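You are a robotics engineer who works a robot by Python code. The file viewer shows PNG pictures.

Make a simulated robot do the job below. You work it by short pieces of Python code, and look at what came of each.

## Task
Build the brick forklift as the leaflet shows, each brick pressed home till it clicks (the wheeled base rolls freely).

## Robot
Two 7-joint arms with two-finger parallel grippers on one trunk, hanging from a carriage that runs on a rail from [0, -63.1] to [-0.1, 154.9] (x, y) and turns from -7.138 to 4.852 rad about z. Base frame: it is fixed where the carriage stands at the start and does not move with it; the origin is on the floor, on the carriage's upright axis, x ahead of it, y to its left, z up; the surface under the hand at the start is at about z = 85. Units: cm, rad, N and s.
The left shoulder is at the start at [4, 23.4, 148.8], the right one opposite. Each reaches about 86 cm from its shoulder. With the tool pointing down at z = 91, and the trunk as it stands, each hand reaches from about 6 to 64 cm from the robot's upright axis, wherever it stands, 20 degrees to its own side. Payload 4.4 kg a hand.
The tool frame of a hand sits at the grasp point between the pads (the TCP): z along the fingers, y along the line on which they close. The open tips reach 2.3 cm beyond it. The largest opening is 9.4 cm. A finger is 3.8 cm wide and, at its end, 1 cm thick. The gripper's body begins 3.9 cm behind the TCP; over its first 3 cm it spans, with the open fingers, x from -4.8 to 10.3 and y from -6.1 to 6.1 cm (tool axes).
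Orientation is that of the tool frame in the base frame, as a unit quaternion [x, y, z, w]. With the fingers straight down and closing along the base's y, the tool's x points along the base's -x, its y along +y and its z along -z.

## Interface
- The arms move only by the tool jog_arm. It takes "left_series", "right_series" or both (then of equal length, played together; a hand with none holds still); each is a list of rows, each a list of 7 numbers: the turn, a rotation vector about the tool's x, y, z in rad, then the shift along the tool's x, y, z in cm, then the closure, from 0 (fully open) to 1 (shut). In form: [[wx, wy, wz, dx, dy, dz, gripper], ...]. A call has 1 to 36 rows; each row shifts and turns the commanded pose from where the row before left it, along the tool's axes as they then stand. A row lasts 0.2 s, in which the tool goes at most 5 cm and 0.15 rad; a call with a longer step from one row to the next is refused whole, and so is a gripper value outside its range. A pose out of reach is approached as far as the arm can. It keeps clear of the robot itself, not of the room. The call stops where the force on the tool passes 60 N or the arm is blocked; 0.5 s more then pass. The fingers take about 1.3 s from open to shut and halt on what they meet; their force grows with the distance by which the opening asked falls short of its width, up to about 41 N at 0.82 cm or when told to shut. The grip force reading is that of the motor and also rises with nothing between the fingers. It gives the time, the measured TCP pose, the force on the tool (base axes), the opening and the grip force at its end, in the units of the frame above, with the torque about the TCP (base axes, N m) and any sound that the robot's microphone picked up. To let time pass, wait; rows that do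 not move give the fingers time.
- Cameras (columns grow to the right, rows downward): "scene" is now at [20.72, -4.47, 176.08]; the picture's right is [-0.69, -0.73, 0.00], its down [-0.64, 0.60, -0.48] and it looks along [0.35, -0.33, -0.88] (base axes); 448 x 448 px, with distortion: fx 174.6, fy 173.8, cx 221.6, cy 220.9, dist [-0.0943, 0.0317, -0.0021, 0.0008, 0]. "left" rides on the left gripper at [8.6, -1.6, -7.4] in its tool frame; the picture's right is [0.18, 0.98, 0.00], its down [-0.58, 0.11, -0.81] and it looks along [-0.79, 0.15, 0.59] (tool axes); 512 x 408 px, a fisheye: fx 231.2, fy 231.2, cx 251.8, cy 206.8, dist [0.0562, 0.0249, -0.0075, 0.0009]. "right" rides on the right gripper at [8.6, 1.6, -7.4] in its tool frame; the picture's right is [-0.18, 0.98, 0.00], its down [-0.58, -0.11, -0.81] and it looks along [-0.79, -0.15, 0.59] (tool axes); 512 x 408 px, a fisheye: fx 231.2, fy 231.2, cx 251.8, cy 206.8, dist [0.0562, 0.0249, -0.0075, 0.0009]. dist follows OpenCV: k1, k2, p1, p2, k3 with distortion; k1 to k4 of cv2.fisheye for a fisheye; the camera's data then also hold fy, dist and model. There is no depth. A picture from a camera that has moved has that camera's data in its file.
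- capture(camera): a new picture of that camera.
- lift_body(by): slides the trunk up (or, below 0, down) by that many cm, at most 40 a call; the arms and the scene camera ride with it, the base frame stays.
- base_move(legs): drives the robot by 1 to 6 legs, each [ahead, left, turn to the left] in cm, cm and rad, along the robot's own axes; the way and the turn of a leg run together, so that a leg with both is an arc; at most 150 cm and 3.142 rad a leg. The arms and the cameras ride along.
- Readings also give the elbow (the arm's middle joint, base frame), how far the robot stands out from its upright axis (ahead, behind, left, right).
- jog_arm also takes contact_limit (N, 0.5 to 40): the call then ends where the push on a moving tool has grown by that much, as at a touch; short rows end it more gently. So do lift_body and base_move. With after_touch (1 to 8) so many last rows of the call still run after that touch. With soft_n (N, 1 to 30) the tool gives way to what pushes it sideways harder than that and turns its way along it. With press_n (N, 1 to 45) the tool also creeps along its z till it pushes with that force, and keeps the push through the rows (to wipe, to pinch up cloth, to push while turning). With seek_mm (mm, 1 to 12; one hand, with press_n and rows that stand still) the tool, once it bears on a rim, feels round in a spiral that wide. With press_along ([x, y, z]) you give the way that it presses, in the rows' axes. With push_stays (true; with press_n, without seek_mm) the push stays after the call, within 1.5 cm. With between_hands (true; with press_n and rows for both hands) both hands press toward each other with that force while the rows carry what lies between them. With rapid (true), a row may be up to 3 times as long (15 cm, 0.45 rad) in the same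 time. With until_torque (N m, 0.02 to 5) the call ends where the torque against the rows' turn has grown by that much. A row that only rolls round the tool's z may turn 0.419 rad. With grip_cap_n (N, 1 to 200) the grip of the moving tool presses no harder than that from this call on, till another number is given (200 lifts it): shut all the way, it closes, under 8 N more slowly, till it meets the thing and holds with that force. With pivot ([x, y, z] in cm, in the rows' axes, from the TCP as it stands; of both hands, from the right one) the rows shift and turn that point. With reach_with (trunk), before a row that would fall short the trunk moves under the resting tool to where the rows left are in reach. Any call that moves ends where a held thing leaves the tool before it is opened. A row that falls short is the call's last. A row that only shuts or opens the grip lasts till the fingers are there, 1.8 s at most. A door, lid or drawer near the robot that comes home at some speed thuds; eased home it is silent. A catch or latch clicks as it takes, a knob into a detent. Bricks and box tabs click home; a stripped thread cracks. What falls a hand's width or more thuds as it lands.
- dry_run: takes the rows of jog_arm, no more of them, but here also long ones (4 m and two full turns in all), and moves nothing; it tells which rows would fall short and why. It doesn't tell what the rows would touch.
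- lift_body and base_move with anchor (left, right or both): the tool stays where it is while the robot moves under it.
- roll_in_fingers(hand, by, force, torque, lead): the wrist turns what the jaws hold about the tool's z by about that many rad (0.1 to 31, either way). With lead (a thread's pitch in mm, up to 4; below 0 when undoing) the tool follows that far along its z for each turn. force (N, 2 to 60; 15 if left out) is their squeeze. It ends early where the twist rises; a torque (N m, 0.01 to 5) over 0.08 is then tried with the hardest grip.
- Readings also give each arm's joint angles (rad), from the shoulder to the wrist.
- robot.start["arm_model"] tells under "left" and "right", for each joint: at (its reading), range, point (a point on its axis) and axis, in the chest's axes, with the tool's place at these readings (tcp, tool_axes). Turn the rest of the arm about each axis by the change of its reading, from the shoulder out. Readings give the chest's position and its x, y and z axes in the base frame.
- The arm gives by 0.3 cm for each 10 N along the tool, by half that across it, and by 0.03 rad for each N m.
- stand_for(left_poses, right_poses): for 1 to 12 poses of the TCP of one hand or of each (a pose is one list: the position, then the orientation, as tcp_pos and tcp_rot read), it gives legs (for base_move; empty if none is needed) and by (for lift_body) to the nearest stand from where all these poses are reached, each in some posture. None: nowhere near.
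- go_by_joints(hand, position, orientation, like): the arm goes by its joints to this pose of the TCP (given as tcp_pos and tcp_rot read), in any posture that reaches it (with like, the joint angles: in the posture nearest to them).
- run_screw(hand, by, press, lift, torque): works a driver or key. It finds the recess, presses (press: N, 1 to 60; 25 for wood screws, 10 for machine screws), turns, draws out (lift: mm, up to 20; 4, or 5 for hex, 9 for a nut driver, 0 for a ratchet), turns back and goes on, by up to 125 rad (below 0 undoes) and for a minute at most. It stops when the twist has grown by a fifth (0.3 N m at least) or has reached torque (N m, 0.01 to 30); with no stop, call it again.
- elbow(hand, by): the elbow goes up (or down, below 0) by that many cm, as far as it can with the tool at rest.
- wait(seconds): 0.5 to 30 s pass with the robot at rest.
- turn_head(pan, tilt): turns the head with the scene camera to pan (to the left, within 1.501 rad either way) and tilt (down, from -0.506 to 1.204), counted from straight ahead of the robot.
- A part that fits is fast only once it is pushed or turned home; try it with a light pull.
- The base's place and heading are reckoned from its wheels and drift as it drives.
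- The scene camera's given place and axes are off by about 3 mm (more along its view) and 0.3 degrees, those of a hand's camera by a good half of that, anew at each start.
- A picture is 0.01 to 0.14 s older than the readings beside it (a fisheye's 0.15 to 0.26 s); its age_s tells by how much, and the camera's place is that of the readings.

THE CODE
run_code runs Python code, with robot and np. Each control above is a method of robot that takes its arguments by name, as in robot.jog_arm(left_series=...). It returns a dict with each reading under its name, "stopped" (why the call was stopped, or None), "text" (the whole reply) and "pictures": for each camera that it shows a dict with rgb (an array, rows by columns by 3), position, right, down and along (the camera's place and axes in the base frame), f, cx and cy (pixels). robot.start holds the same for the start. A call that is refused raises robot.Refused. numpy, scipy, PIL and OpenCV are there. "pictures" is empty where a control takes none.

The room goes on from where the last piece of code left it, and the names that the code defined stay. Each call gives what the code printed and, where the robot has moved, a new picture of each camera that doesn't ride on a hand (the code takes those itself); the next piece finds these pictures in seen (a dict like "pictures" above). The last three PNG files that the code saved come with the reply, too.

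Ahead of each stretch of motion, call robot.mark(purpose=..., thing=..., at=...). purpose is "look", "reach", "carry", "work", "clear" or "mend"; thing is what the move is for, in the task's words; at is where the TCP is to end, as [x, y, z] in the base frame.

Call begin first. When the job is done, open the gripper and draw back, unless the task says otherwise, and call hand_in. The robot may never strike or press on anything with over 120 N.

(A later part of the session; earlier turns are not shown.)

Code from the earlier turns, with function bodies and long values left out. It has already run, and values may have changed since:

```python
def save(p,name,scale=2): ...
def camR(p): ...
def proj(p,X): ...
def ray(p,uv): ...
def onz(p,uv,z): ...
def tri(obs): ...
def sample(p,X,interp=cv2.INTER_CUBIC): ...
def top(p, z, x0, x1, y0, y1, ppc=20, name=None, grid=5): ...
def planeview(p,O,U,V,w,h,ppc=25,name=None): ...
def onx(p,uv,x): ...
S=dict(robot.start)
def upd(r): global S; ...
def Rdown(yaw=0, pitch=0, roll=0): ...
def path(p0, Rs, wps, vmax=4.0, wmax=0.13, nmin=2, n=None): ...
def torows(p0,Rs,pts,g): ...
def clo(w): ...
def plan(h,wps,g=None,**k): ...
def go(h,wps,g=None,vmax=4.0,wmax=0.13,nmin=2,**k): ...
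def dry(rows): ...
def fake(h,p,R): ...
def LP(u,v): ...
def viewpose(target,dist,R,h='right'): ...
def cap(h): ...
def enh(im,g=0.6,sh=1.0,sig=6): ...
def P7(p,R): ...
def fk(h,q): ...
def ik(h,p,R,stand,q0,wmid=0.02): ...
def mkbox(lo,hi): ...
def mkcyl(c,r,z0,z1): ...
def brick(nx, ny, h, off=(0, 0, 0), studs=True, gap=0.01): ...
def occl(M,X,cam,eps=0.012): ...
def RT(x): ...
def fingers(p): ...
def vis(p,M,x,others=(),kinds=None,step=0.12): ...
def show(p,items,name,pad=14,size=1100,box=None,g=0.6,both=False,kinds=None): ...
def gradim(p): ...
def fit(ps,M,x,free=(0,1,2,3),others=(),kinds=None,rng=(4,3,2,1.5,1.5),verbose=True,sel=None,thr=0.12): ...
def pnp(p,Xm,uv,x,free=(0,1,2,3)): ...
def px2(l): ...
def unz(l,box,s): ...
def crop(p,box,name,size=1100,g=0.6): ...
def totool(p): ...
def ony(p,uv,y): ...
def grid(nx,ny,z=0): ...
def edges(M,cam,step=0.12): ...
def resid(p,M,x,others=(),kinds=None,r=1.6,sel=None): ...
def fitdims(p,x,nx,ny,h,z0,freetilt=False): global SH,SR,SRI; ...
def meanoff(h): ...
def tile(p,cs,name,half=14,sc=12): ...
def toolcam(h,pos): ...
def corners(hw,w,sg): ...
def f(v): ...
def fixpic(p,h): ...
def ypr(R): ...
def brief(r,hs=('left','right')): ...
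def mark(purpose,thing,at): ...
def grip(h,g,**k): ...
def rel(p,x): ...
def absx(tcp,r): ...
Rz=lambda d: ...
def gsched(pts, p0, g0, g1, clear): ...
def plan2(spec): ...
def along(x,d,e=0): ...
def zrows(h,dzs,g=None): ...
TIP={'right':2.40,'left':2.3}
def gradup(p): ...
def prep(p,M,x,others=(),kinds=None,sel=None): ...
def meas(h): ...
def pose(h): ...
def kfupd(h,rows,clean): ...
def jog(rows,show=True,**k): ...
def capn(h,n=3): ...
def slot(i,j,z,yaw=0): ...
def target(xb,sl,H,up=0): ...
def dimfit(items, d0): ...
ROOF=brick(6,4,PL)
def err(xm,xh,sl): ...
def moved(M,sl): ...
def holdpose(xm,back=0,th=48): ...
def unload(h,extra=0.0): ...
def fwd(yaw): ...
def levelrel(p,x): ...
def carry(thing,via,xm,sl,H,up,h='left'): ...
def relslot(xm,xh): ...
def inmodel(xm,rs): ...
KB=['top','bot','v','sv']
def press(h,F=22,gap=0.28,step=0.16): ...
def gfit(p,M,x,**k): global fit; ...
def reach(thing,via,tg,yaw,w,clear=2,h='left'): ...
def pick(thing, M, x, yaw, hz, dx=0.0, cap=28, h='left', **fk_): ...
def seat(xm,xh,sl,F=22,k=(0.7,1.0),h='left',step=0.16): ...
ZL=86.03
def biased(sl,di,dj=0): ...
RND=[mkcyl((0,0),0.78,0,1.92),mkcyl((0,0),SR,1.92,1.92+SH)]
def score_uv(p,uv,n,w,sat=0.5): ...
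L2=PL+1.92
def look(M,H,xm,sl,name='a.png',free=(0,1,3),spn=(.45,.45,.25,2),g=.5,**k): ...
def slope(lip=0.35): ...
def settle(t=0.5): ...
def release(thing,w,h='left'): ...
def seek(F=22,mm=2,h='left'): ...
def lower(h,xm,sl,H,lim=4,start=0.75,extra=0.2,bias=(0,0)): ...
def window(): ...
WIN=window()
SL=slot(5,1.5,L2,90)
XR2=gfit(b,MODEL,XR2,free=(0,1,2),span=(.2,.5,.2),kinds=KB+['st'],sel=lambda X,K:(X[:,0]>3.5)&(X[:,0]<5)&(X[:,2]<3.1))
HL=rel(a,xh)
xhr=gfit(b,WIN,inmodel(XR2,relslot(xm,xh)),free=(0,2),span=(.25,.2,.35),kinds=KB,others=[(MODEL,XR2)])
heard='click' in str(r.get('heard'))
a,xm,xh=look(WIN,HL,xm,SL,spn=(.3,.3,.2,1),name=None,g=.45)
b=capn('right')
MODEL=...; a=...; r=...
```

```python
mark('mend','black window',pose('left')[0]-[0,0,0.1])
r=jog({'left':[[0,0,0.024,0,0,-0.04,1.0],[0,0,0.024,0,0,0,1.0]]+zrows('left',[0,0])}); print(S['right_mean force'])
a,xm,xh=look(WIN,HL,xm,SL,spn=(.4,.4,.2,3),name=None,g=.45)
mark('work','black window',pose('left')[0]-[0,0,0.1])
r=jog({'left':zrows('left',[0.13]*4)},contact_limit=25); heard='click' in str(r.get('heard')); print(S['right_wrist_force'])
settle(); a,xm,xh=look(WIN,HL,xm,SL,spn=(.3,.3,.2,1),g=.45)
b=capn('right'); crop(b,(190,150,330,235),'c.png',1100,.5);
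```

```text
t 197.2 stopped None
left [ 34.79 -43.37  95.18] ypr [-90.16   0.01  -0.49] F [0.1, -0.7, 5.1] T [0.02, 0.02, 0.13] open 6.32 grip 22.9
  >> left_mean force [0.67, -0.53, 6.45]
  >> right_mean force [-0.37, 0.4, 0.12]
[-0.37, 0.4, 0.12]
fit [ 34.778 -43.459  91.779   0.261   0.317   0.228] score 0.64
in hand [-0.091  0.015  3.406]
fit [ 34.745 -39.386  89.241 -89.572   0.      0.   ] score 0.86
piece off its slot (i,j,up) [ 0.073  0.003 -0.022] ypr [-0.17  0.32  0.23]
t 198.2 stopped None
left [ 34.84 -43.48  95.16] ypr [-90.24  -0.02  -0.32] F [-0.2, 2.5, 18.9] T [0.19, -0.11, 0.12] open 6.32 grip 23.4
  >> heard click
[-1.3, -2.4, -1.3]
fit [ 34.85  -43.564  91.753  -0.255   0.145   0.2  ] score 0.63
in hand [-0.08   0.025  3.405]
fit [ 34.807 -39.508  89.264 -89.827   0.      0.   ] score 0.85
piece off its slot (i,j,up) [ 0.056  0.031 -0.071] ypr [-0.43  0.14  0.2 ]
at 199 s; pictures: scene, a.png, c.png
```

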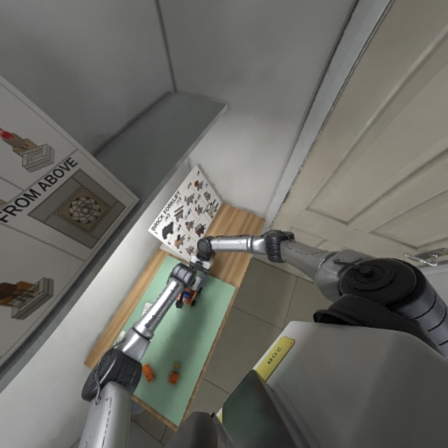

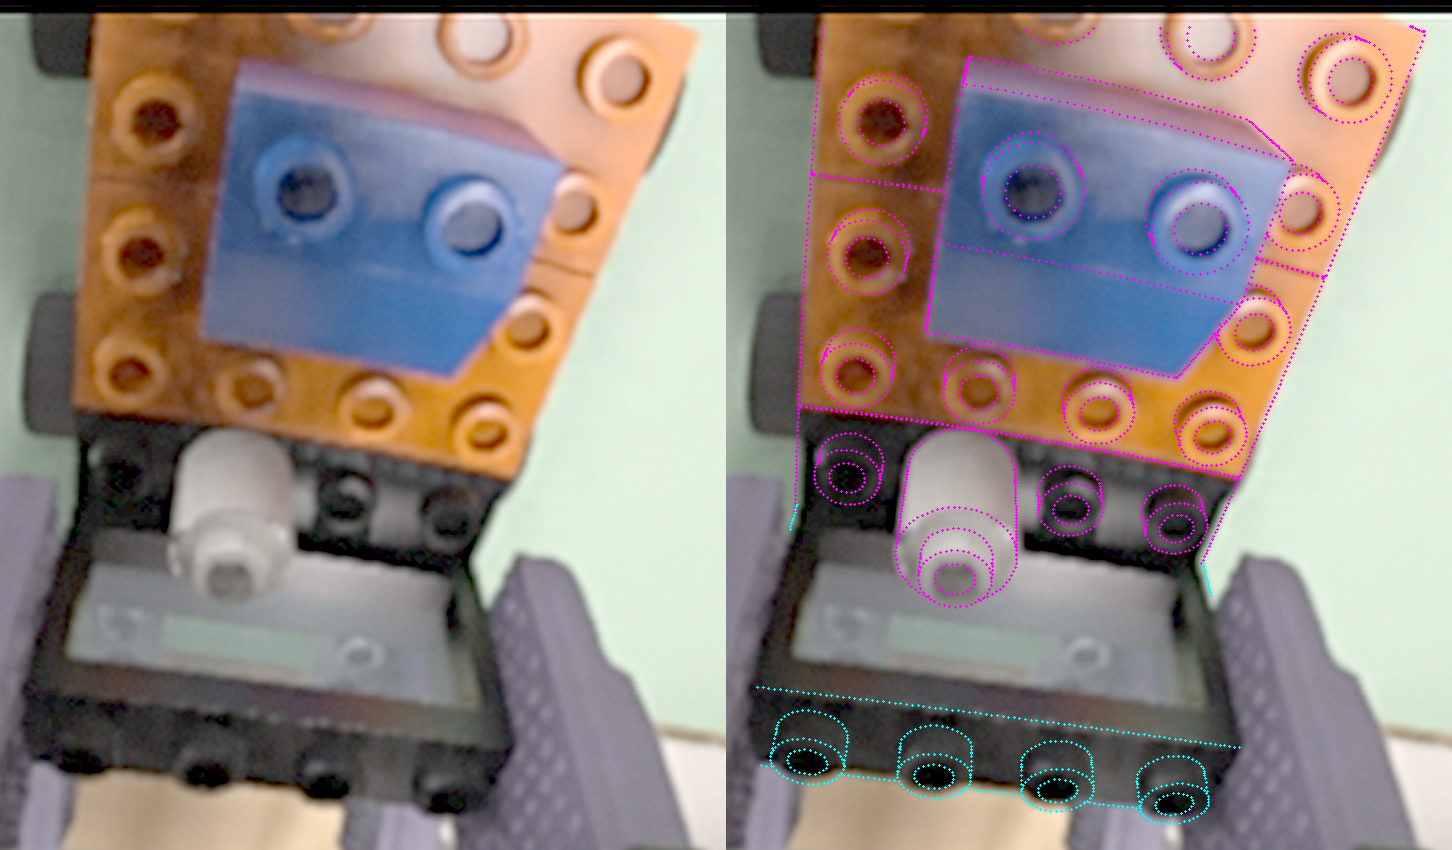

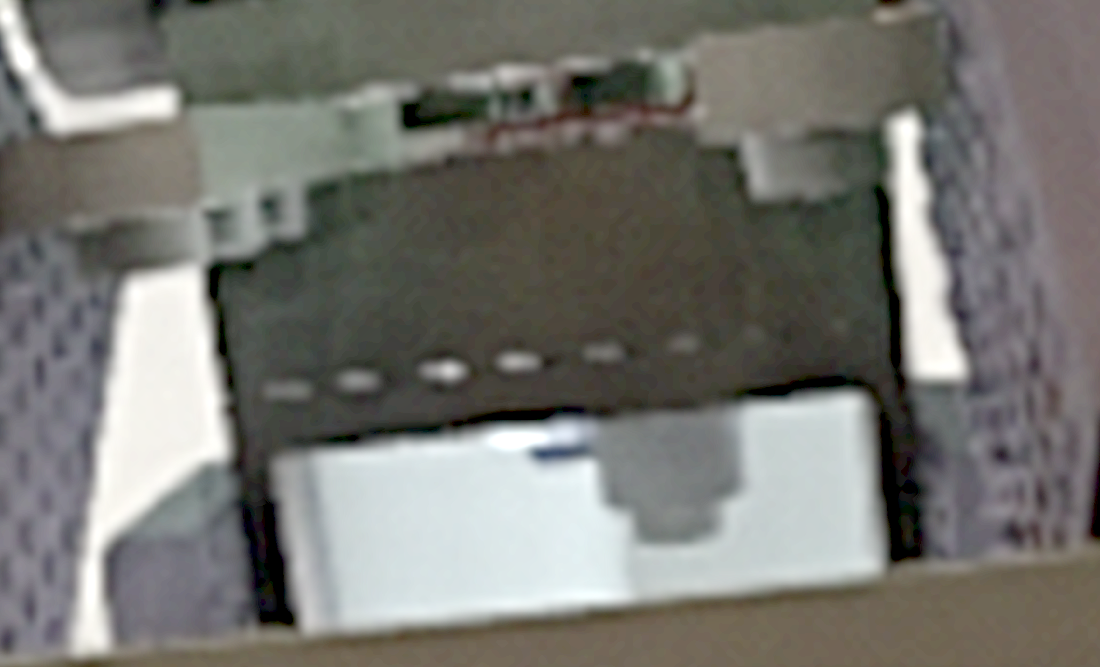

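```python
MODEL=MODEL+moved(WIN,SL); XB=xm.copy(); XB[2]=89.25; XB[1]+=0.12
release('black window',7.5)
p,R=pose('left')
r=reach('orange window',[(p+[0,0.3,3.0],0),((34.8,-33,98.6),.1),((34.8,-12,96.8),.85)],(34.8,-4.1,94.4),-115.4,7.5,clear=2.0)
a=capn('left'); save(a,'b.png')
xow=gfit(a,WIN,[34.8,-4.1,86.08,-25.4],free=(0,1,3),span=(.7,.7,.3,4)); print(rel(a,xow)[0]); y=gfit(a,WIN,xow,span=(.3,.3,.4,2),kinds=['st','si','sb'])
show(a,[(WIN,xow)],'a.png',size=800,pad=14,both=True);
```

```text
t 199.8 stopped None
left [ 34.7  -43.36  95.05] ypr [-90.26   0.07  -0.28] F [0.9, 0.1, 0.6] T [0.0, 0.03, 0.0] open 7.52 grip 0.0
t 202.7 stopped None
left [34.86 -4.05 94.29] ypr [-115.69   -0.08   -0.16] F [-0.2, -0.3, 0.2] T [-0.01, -0.03, 0.03] open 7.52 grip 0.1
fit [ 34.756  -4.393  86.08  -25.363   0.      0.   ] score 0.96
[-0.34499325  0.07600502  8.20650887]
fit [ 34.732  -4.474  85.951 -25.277   0.      0.   ] score 1.04
at 203 s; pictures: scene, b.png, a.png
```

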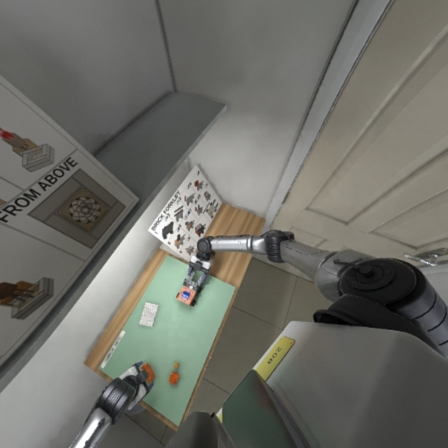

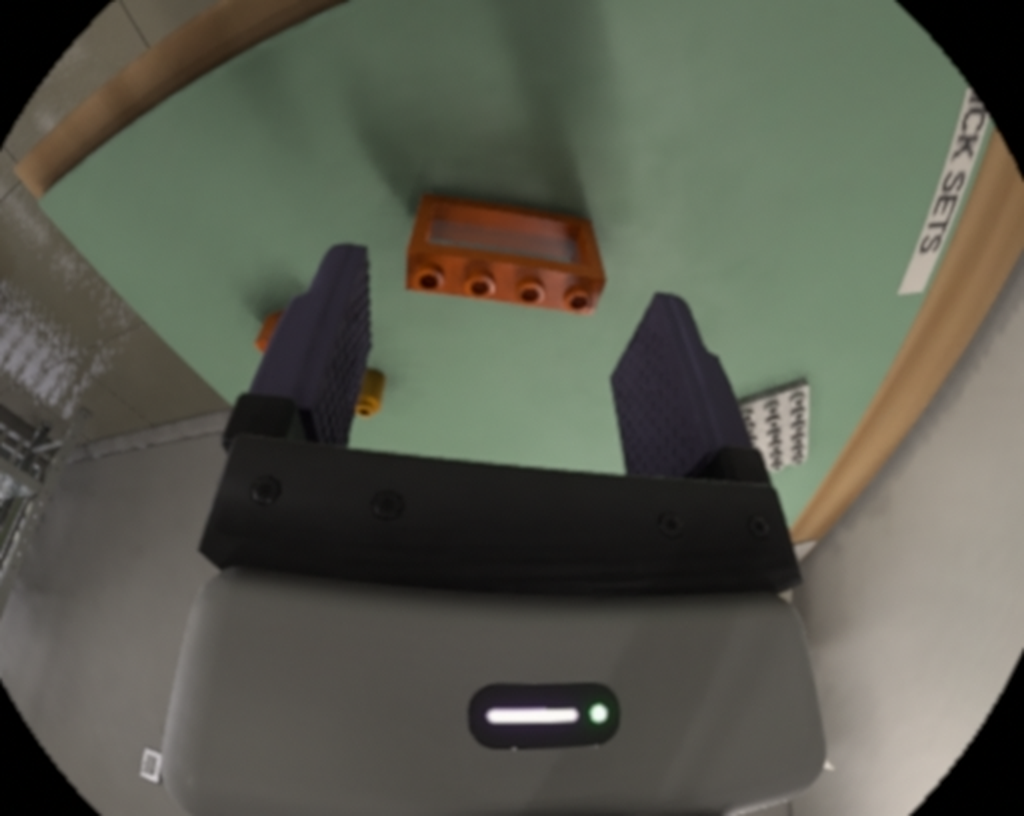

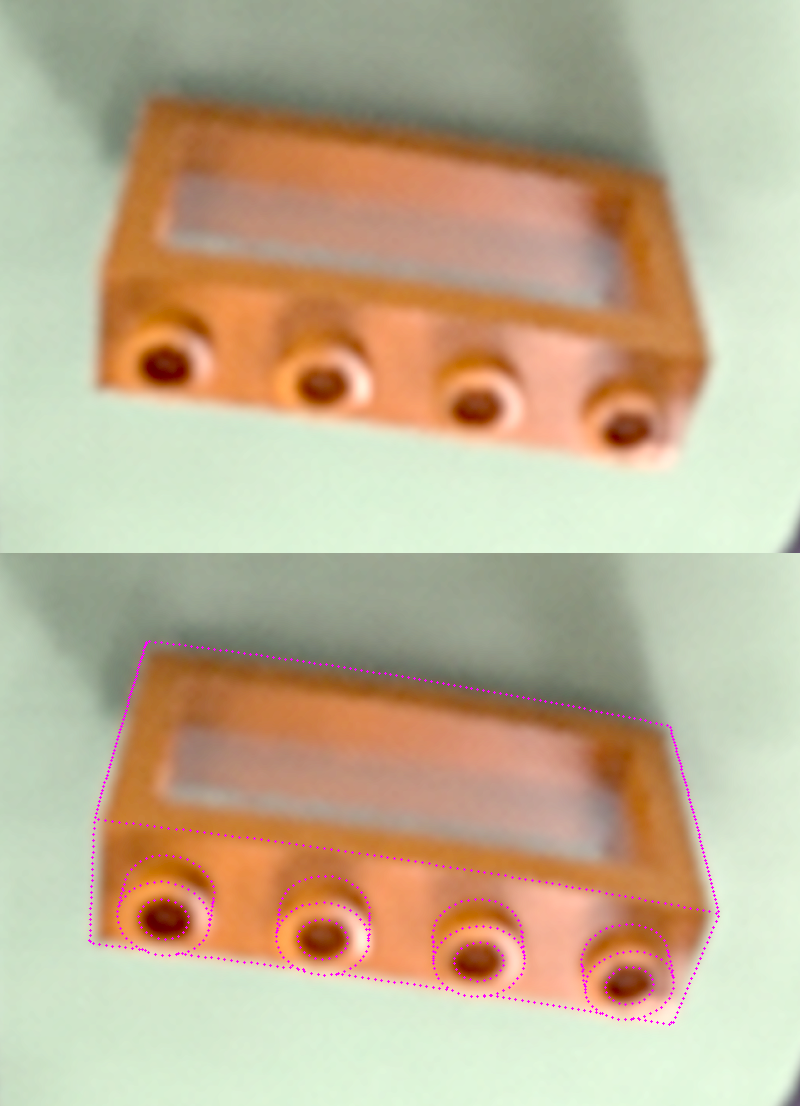

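```python
xow[2]=86.05
a,y,HL=pick('orange window',WIN,xow,xow[3]-90,1.0,cap=28,free=(0,1,3))
y2=gfit(a,WIN,y,span=(.3,.3,.3,2),kinds=['st','si','sb']); print(rel(a,y2)[0])
SL=slot(0,1.5,L2,90); print(ypr(target(XB,SL,HL)[1]))
p,R=pose('left'); pt=target(XB,biased(SL,-.4),HL,1.1)[0]
r=carry('orange window',[(p+[0,0,3.0],0),((34.8,-14,96),.5),(pt+[0,3.5,1.5],1)],XB,biased(SL,-.4),HL,1.1)
a,xm,xh=look(WIN,HL,XB,SL); y2=gfit(a,WIN,xh,span=(.3,.3,.3,2)); print(rel(a,y2)[0]); err(xm,y2,SL)
```

```text
t 205.5 stopped None
left [34.8  -4.39 89.56] ypr [-115.22   -0.01   -0.07] F [-0.3, 0.4, -0.2] T [0.02, 0.03, 0.05] open 6.32 grip 27.0
fit [ 34.741  -4.519  86.05  -25.055   0.      0.   ] score 0.82
in hand [-0.14   0.008  3.509] [  89.83    0.07 -179.99]
fit [ 34.721  -4.584  85.975 -25.003   0.      0.   ] score 0.81
[-0.20765905  0.01785214  3.58385218]
[-89.9921335   -0.00615726  -0.07370605]
t 208.5 stopped None
left [ 34.79 -34.94  96.41] ypr [-90.29   0.03   0.16] F [-0.1, -0.6, 0.2] T [-0.02, 0.03, -0.01] open 6.29 grip 27.3
fit [ 34.799 -35.096  92.898  -0.161  -0.236   0.032] score 0.88
in hand [-0.16  -0.002  3.509]
fit [ 34.788 -39.514  89.158 -89.657   0.      0.   ] score 0.97
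piece off its slot (i,j,up) [-0.418  0.037  1.18 ] ypr [-0.5  -0.24  0.03]
fit [ 34.808 -35.138  92.86   -0.198  -0.236   0.032] score 0.89
[-0.20262262  0.00698674  3.54720663]
piece off its slot (i,j,up) [-0.376  0.046  1.142] ypr [-0.54 -0.24  0.03]
at 209 s; pictures: scene, a.png
```

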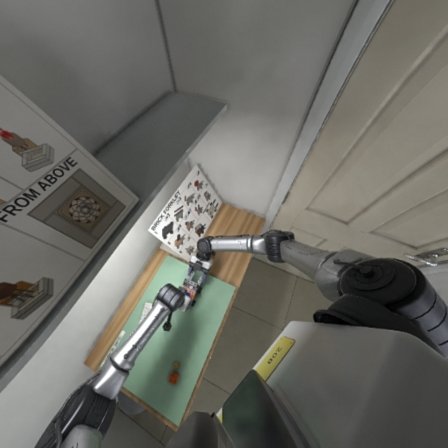

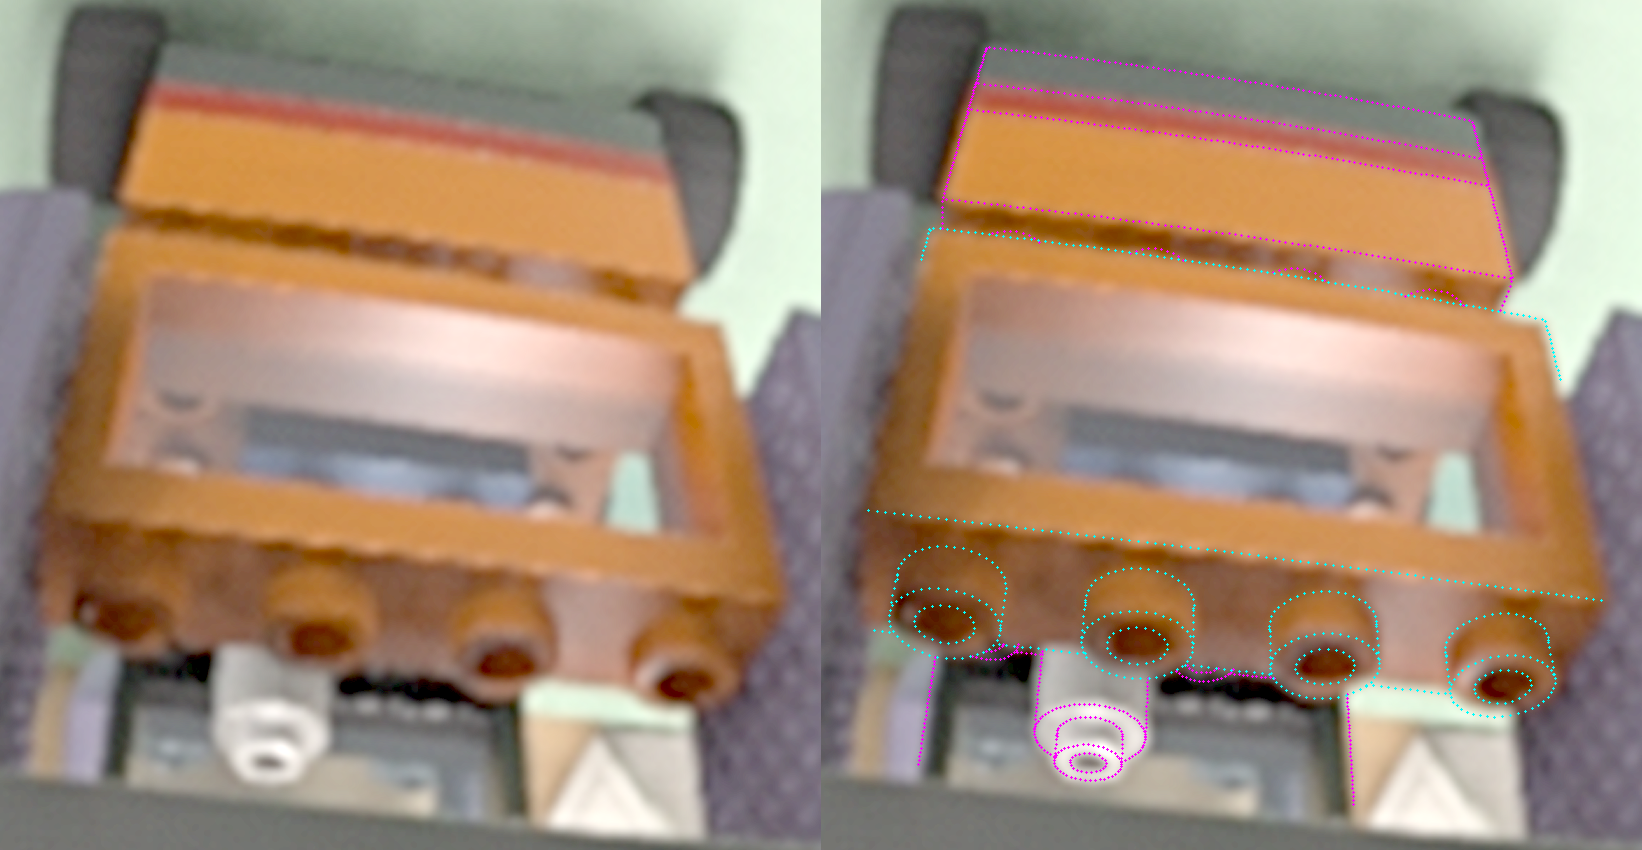

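```python
HL=rel(a,xh); xm[3]-=0.15
mark('work','orange window',target(xm,SL,HL,0)[0])
r=lower('left',xm,SL,HL,start=0.68,bias=(0.03,0))
a,xm,xh=look(WIN,HL,xm,SL,spn=(.3,.3,.2,1))
```

```text
t 211.3 stopped stopped in row 9 (left hand): the force on the tool changed by as much as was asked; the commanded pose now lies on the row's line, as far along as the tool got
left [ 34.67 -35.34  95.75] ypr [-89.88  -0.05   0.19] F [0.1, -0.2, 1.1] T [-0.03, 0.04, -0.02] open 6.29 grip 26.8
  >> stopped in row 9 (left hand) the force on the tool changed by as much as was asked; the commanded pose now lies on the row's line, as far along as the tool got
fit [ 34.687 -35.505  92.238   0.116  -0.259  -0.047] score 0.88
in hand [-0.165  0.002  3.509]
fit [ 34.699 -39.488  89.371 -89.757   0.      0.   ] score 0.93
piece off its slot (i,j,up) [0.017 0.004 0.307] ypr [-0.13 -0.26 -0.05]
at 211 s; pictures: scene, a.png
```

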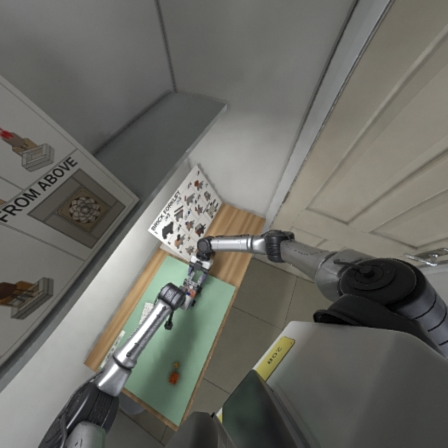

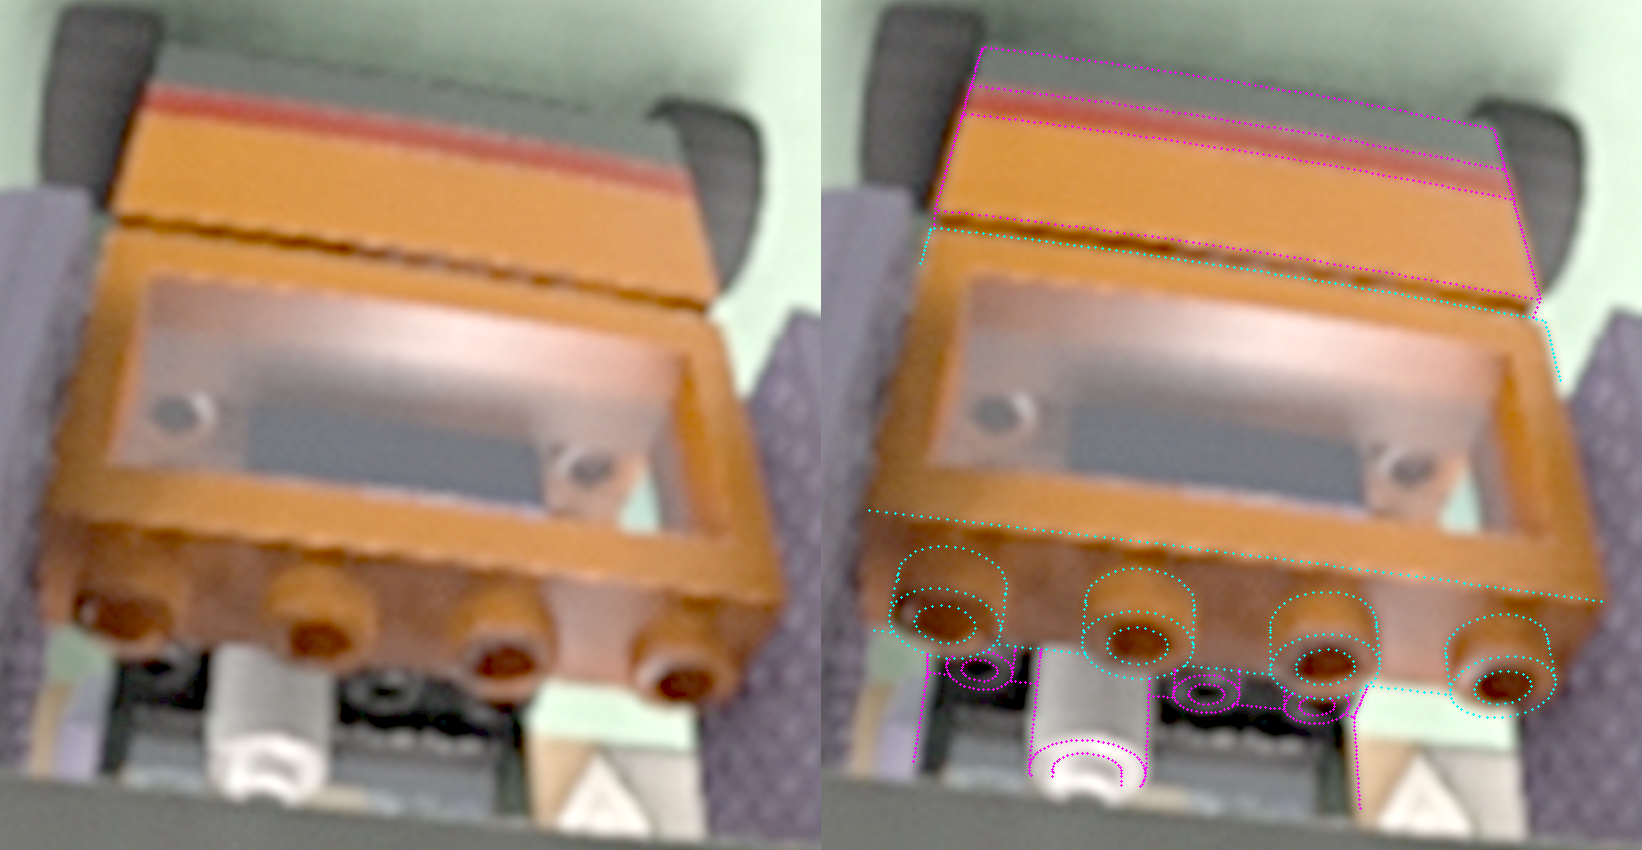

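```python
r=seat(xm,xh,SL,22)
print(r.get('heard'))
print(r['text'][:1500])
```

```text
piece off its slot (i,j,up) [0.017 0.004 0.307] ypr [-0.13 -0.26 -0.05]
t 213.0 stopped None
left [ 34.77 -35.46  95.3 ] ypr [-89.86  -0.11  -0.02] F [-3.8, 2.6, 18.9] T [0.1, 0.18, -0.01] open 6.29 grip 26.7
  >> heard click
right F [-0.5, -3.3, -0.6] 6.28
click
clock: 213.0
left_tcp_pos: [34.88, -35.56, 95.25]
left_tcp_rot: [0.706, 0.708, -0.001, 0.001]
left_wrist_force: [-3.8, 2.6, 18.9]
left_torque: [0.1, 0.18, -0.01]
left_opening: 6.29
left_grasp_force: 26.7
left_joint angles: [0.634, 0.368, -1.471, 1.627, 0.682, -1.381, 0.115]
left_elbow: [36.43, -4.08, 120.04]
right_tcp_pos: [34.94, -49.19, 90.77]
right_tcp_rot: [0.648, -0.645, -0.286, -0.287]
right_wrist_force: [-0.5, -3.3, -0.6]
right_torque: [0.0, 0.02, 0.07]
right_opening: 6.28
right_grasp_force: 4.5
right_joint angles: [0.468, 0.38, -1.028, 1.094, 1.597, -1.105, -1.761]
right_elbow: [6.79, -66.36, 117.7]
left joints allow a turn about the tool's z of: [3.665, -3.84]
trunk travel left (down, up): [-62.6, 14.4]
robot x, y, heading: [0.09, -25.92, -0.381]
stands out: [50.7, 9.4, 40.7, 43.3]
chest position: [-0.0, -25.87, 148.88]
chest axes: [[0.9268, -0.3756, 0.0002], [0.3756, 0.9268, -0.0001], [-0.0001, 0.0002, 1.0]]
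head pan, tilt: [-0.759, 1.072]
heard: click
at 214 s; pictures: scene
```

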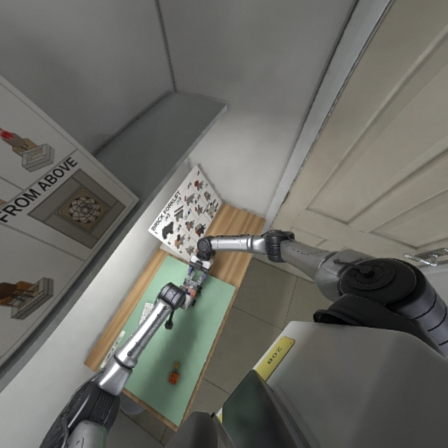

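```python
MODEL=MODEL+moved(WIN,SL); XB=xm.copy(); XB[2]=89.25
r=release('orange window',7.5); settle()
a=capn('left'); xm=gfit(a,MODEL,XB,span=(.3,.3,.2,2))
show(a,[(MODEL,xm)],'a.png',size=850,pad=8,g=.5,both=True)
save(a,'b.png')
print(ROOF)
print(RND)
print(pose('left')[0])
```

```text
t 214.6 stopped None
left [ 34.7  -35.39  95.26] ypr [-89.86  -0.07  -0.06] F [0.1, -0.2, 0.4] T [0.02, 0.02, -0.01] open 7.49 grip 0.1
fit [ 34.719 -39.507  89.273 -89.732   0.      0.   ] score 0.79
[{'t': 'box', 'lo': array([-4.79, -3.19,  0.  ]), 'hi': array([4.79, 3.19, 0.64])}, {'t': 'cyl', 'c': array([-4. , -2.4]), 'r': 0.462, 'z0': np.float64(0.64), 'z1': np.float64(1.09)}, {'t': 'cyl', 'c': array([-4. , -0.8]), 'r': 0.462, 'z0': np.float64(0.64), 'z1': np.float64(1.09)}, {'t': 'cyl', 'c': array([-4. ,  0.8]), 'r': 0.462, 'z0': np.float64(0.64), 'z1': np.float64(1.09)}, {'t': 'cyl', 'c': array([-4. ,  2.4]), 'r': 0.462, 'z0': np.float64(0.64), 'z1': np.float64(1.09)}, {'t': 'cyl', 'c': array([-2.4, -2.4]), 'r': 0.462, 'z0': np.float64(0.64), 'z1': np.float64(1.09)}, {'t': 'cyl', 'c': array([-2.4, -0.8]), 'r': 0.462, 'z0': np.float64(0.64), 'z1': np.float64(1.09)}, {'t': 'cyl', 'c': array([-2.4,  0.8]), 'r': 0.462, 'z0': np.float64(0.64), 'z1': np.float64(1.09)}, {'t': 'cyl', 'c': array([-2.4,  2.4]), 'r': 0.462, 'z0': np.float64(0.64), 'z1': np.float64(1.09)}, {'t': 'cyl', 'c': array([-0.8, -2.4]), 'r': 0.462, 'z0': np.float64(0.64), 'z1': np.float64(1.09)}, {'t': 'cyl', 'c': array([-0.8, -0.8]), 'r': 0.462, 'z0': np.float64(0.64), 'z1': np.float64(1.09)}, {'t': 'cyl', 'c': array([-0.8,  0.8]), 'r': 0.462, 'z0': np.float64(0.64), 'z1': np.float64(1.09)}, {'t': 'cyl', 'c': array([-0.8,  2.4]), 'r': 0.462, 'z0': np.float64(0.64), 'z1': np.float64(1.09)}, {'t': 'cyl', 'c': array([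 0.8, -2.4]), 'r': 0.462, 'z0': np.float64(0.64), 'z1': np.float64(1.09)}, {'t': 'cyl', 'c': array([ 0.8, -0.8]), 'r': 0.462, 'z0': np.float64(0.64), 'z1': np.float64(1.09)}, {'t': 'cyl', 'c': array([0.8, 0.8]), 'r': 0.462, 'z0': np.float64(0.64), 'z1': np.float64(1.09)}, {'t': 'cyl', 'c': array([0.8, 2.4]), 'r': 0.462, 'z0': np.float64(0.64), 'z1': np.float64(1.09)}, {'t': 'cyl', 'c': array([ 2.4, -2.4]), 'r': 0.462, 'z0': np.float64(0.64), 'z1': np.float64(1.09)}, {'t': 'cyl', 'c': array([ 2.4, -0.8]), 'r': 0.462, 'z0': np.float64(0.64), 'z1': np.float64(1.09)}, {'t': 'cyl', 'c': array([2.4, 0.8]), 'r': 0.462, 'z0': np.float64(0.64), 'z1': np.float64(1.09)}, {'t': 'cyl', 'c': array([2.4, 2.4]), 'r': 0.462, 'z0': np.float64(0.64), 'z1': np.float64(1.09)}, {'t': 'cyl', 'c': array([ 4. , -2.4]), 'r': 0.462, 'z0': np.float64(0.64), 'z1': np.float64(1.09)}, {'t': 'cyl', 'c': array([ 4. , -0.8]), 'r': 0.462, 'z0': np.float64(0.64), 'z1': np.float64(1.09)}, {'t': 'cyl', 'c': array([4. , 0.8]), 'r': 0.462, 'z0': np.float64(0.64), 'z1': np.float64(1.09)}, {'t': 'cyl', 'c': array([4. , 2.4]), 'r': 0.462, 'z0': np.float64(0.64), 'z1': np.float64(1.09)}]
[{'t': 'cyl', 'c': array([0., 0.]), 'r': 0.78, 'z0': 0, 'z1': 1.92}, {'t': 'cyl', 'c': array([0., 0.]), 'r': 0.462, 'z0': 1.92, 'z1': 2.37}]
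[ 34.70057475 -35.38903157  95.26061982]
at 215 s; pictures: scene, a.png, b.png
```

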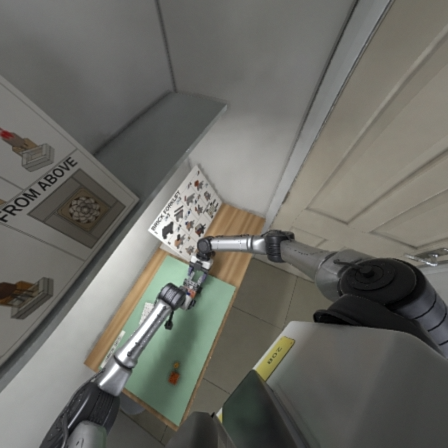

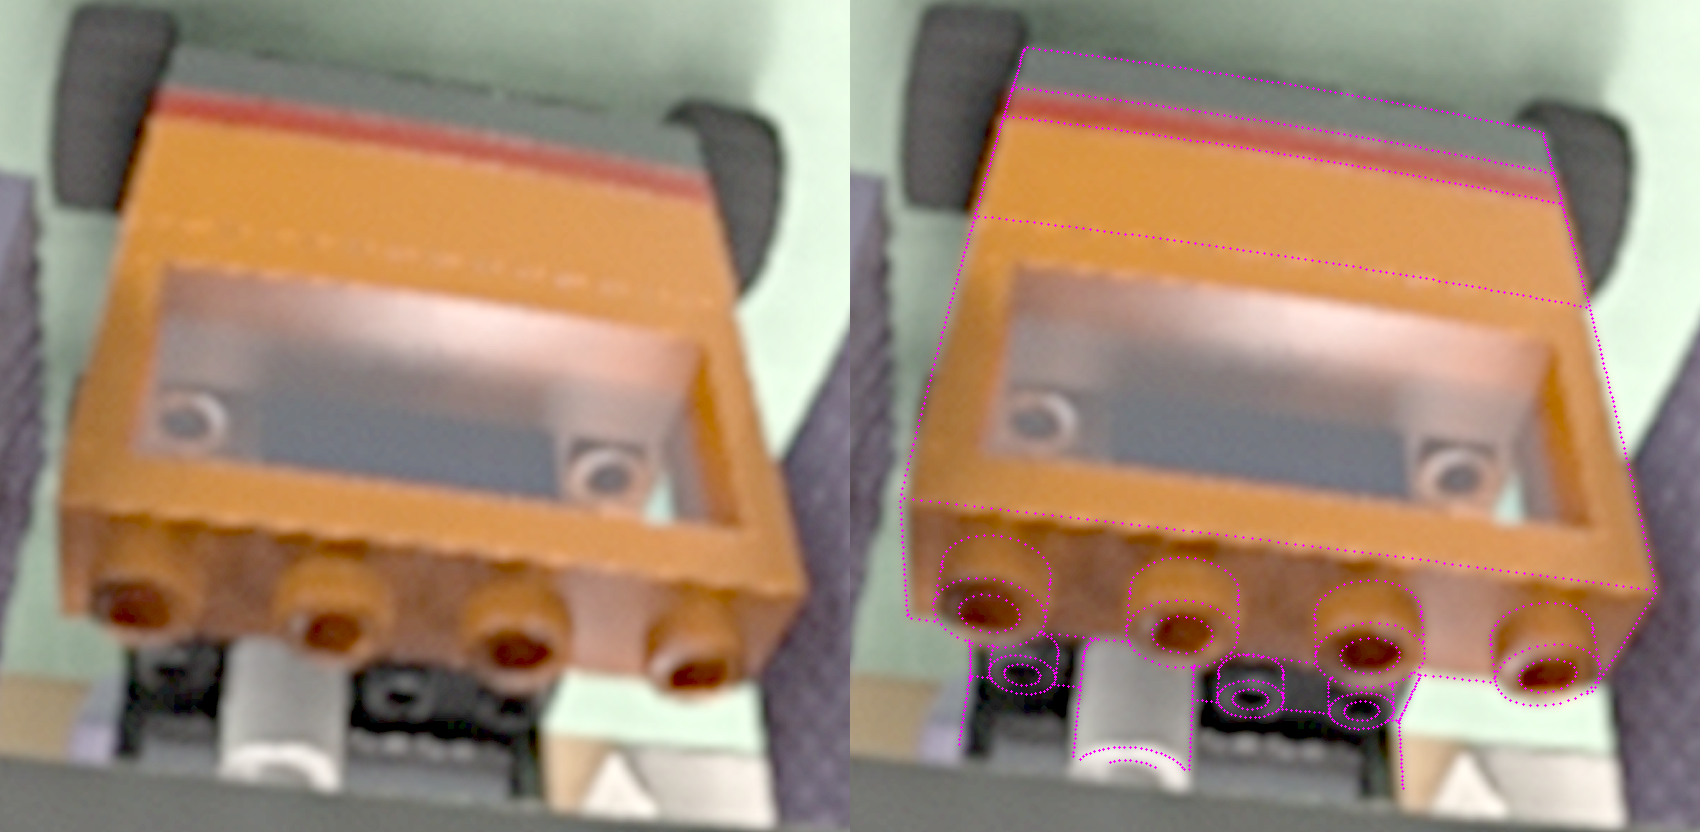

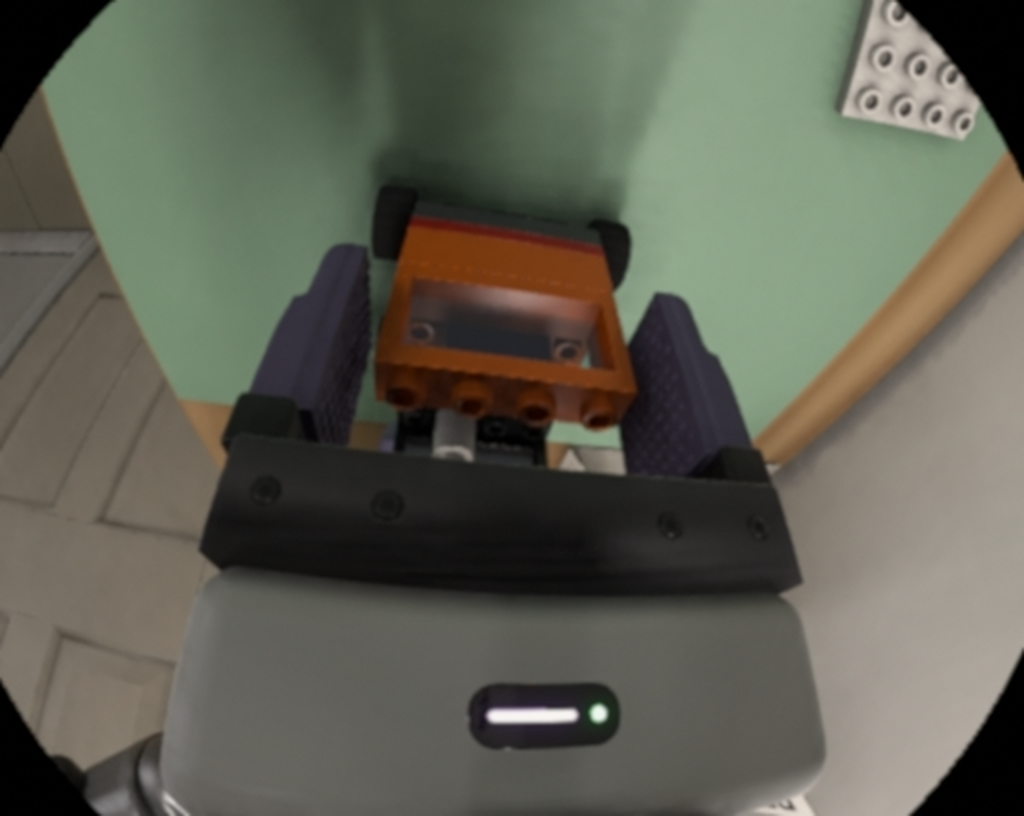

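```python
XB=xm.copy(); XB[2]=89.25
xr=np.array([47.4,-22.7,ZL,-74.7,0,0])
xr2=gfit(a,ROOF,xr,span=(.8,.8,.2,4),free=(0,1,3))
show(a,[(ROOF,xr2)],'a.png',size=600,box=(400,0,512,100),both=True)
s=capn('scene'); crop(s,(80,230,260,420),'b.png',size=1000,g=.7)
uv=np.array([[880/2,315/2],[1000/2,205/2],[770/2,460/2]])
print(onz(a,uv,85.5))
```

```text
fit [ 47.424 -22.68   86.03  -74.547   0.      0.   ] score 0.85
[[ 56.76510751 -36.48030348  85.5       ]
 [ 58.57114927 -27.80001352  85.5       ]
 [ 60.00221517 -52.11880907  85.5       ]]
at 215 s; pictures: a.png, b.png
```

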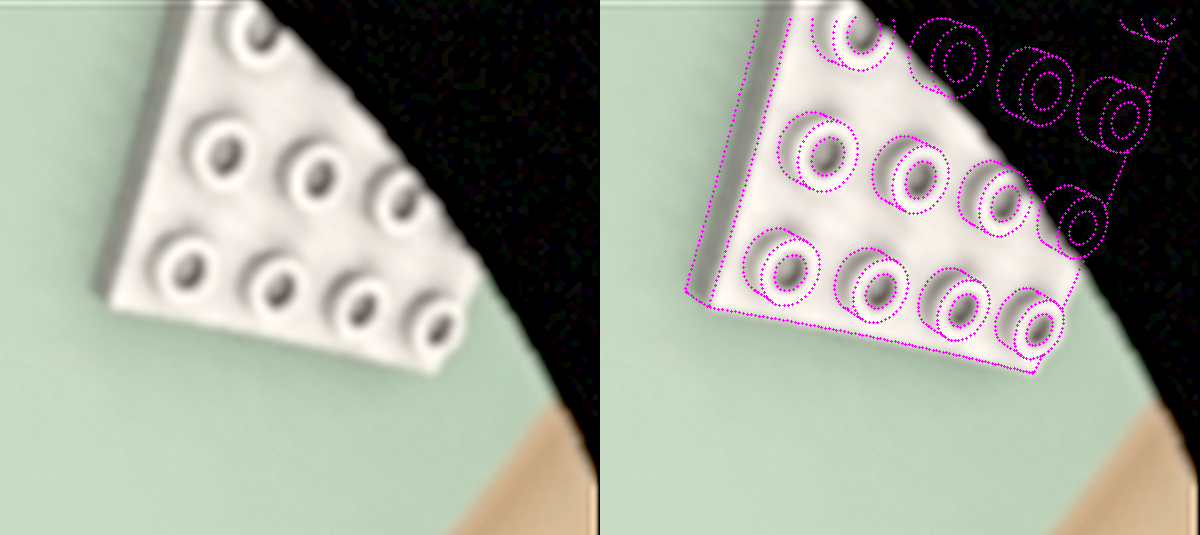

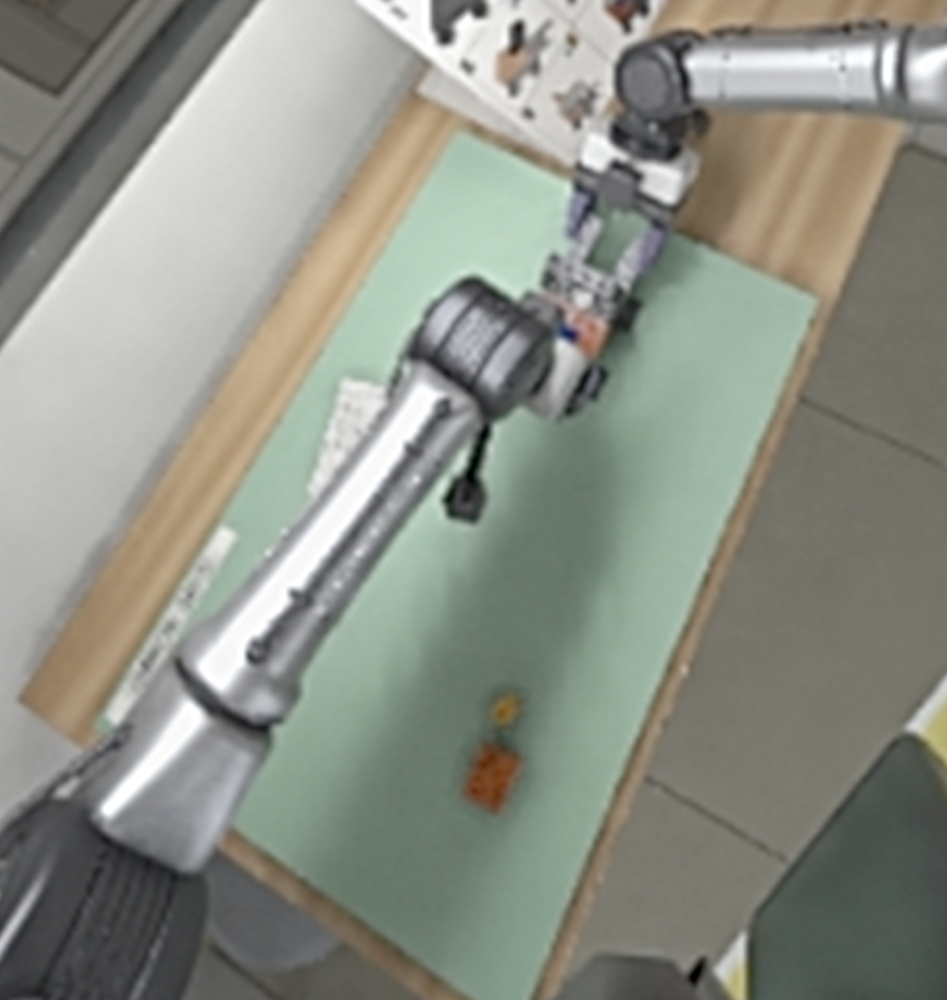

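```python
xr=xr2.copy()
print(onz(s,np.array([[80+280/5.263,230+540/5.263],[80+345/5.263,230+380/5.263],[80+310/5.263,230+495/5.263],[80+230/5.263,230+530/5.263]]),86.5))
p0=pose('left')[0]
tg=np.r_[xr[:2],ZL+TIP['left']+3.0]
r=reach('white roof plate',[(p0+[0,0,3.0],0),(p0+[1.0,1.5,4.3],0.1),((43,-27,98.0),0.7),(tg+[0,0,2.5],1.0)],tg,xr[3],7.9,clear=2)
a=capn('left'); xr=gfit(a,ROOF,xr,span=(.4,.4,.2,2),free=(0,1,3))
show(a,[(ROOF,xr)],'a.png',size=800,both=True); save(a,'b.png')
```

```text
[[ 50.15301819 -12.99444179  86.5       ]
 [ 52.46865807 -26.33897488  86.5       ]
 [ 49.83868736 -17.04939807  86.5       ]
 [ 54.57378533 -11.64238091  86.5       ]]
t 217.2 stopped None
left [ 47.47 -22.61  91.31] ypr [-74.69  -0.06  -0.2 ] F [0.0, -0.6, -0.1] T [-0.02, -0.02, 0.01] open 7.91 grip 0.0
fit [ 47.458 -22.622  86.03  -74.664   0.      0.   ] score 0.93
at 218 s; pictures: scene, a.png, b.png
```

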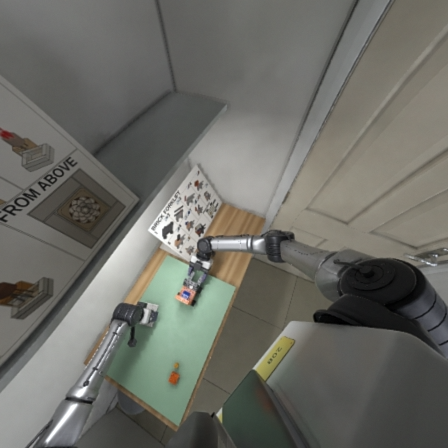

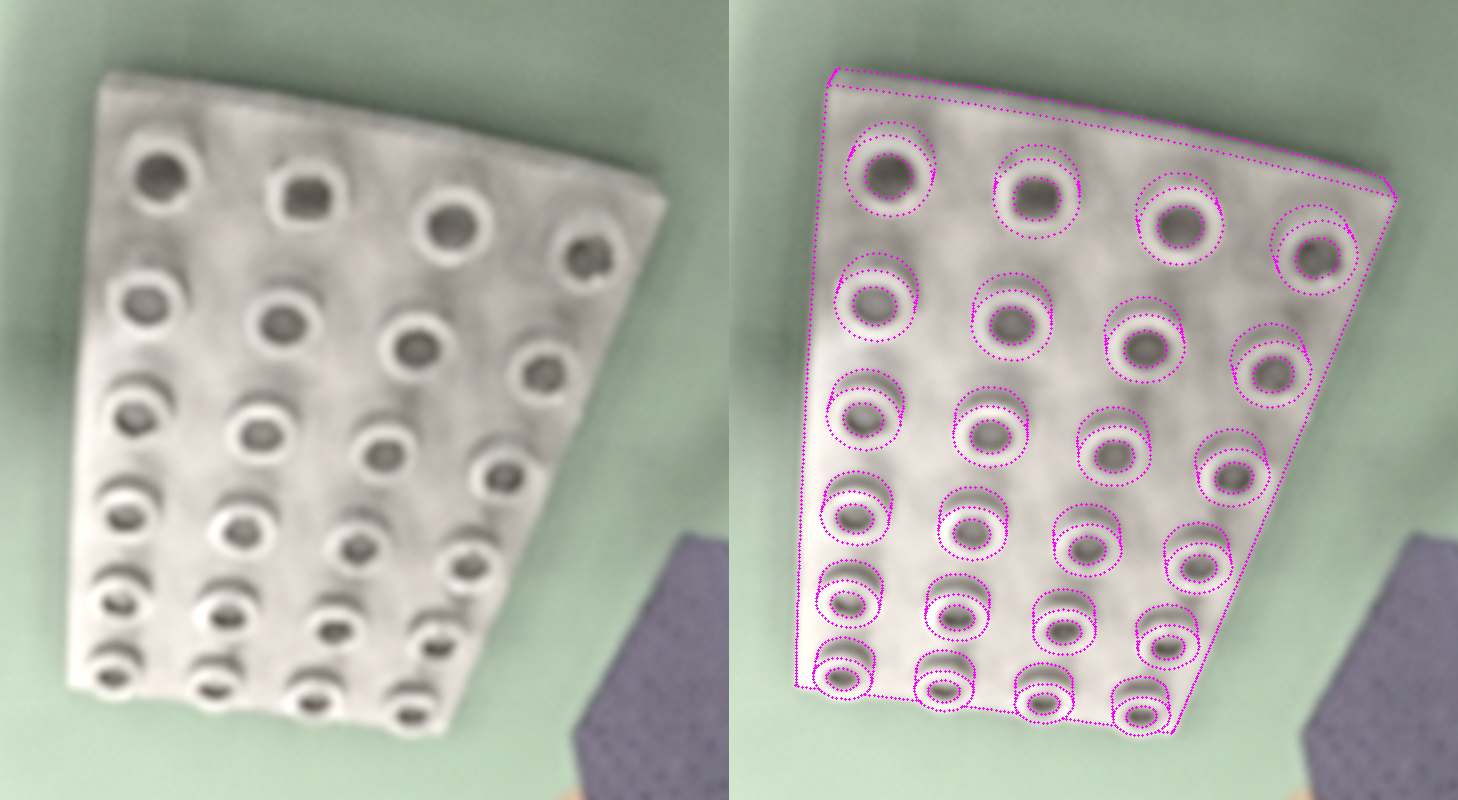

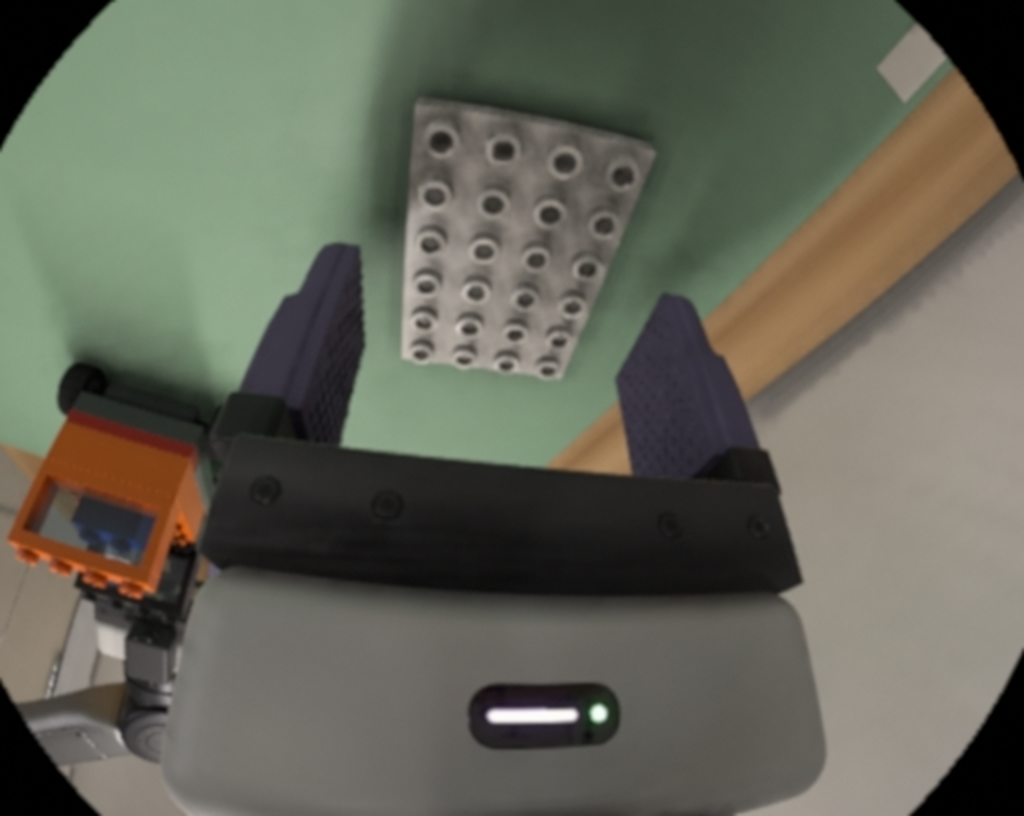

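```python
a,y,HL=pick('white roof plate',ROOF,xr,xr[3],0.15,cap=32)
show(a,[(ROOF,y)],'a.png',size=800,both=True)
y2=gfit(a,ROOF,y,free=(0,1,2,3,4,5),span=(.15,.15,.15,1,1.5,1.5)) if True else None
print(rel(a,y2)[0])
```

```text
t 219.8 stopped None
left [ 47.43 -22.57  88.64] ypr [-74.52   0.     0.02] F [-0.2, -0.2, -0.5] T [-0.03, -0.01, -0.03] open 6.24 grip 30.7
fit [ 47.442 -22.627  86.047 -74.593   0.      0.   ] score 0.82
in hand [-0.058 -0.003  2.597] [-179.93    0.    179.98]
fit [ 47.448 -22.652  86.025 -74.771  -0.313   0.032] score 0.82
[-0.0841788  -0.00334593  2.61865609]
at 220 s; pictures: scene, a.png
```

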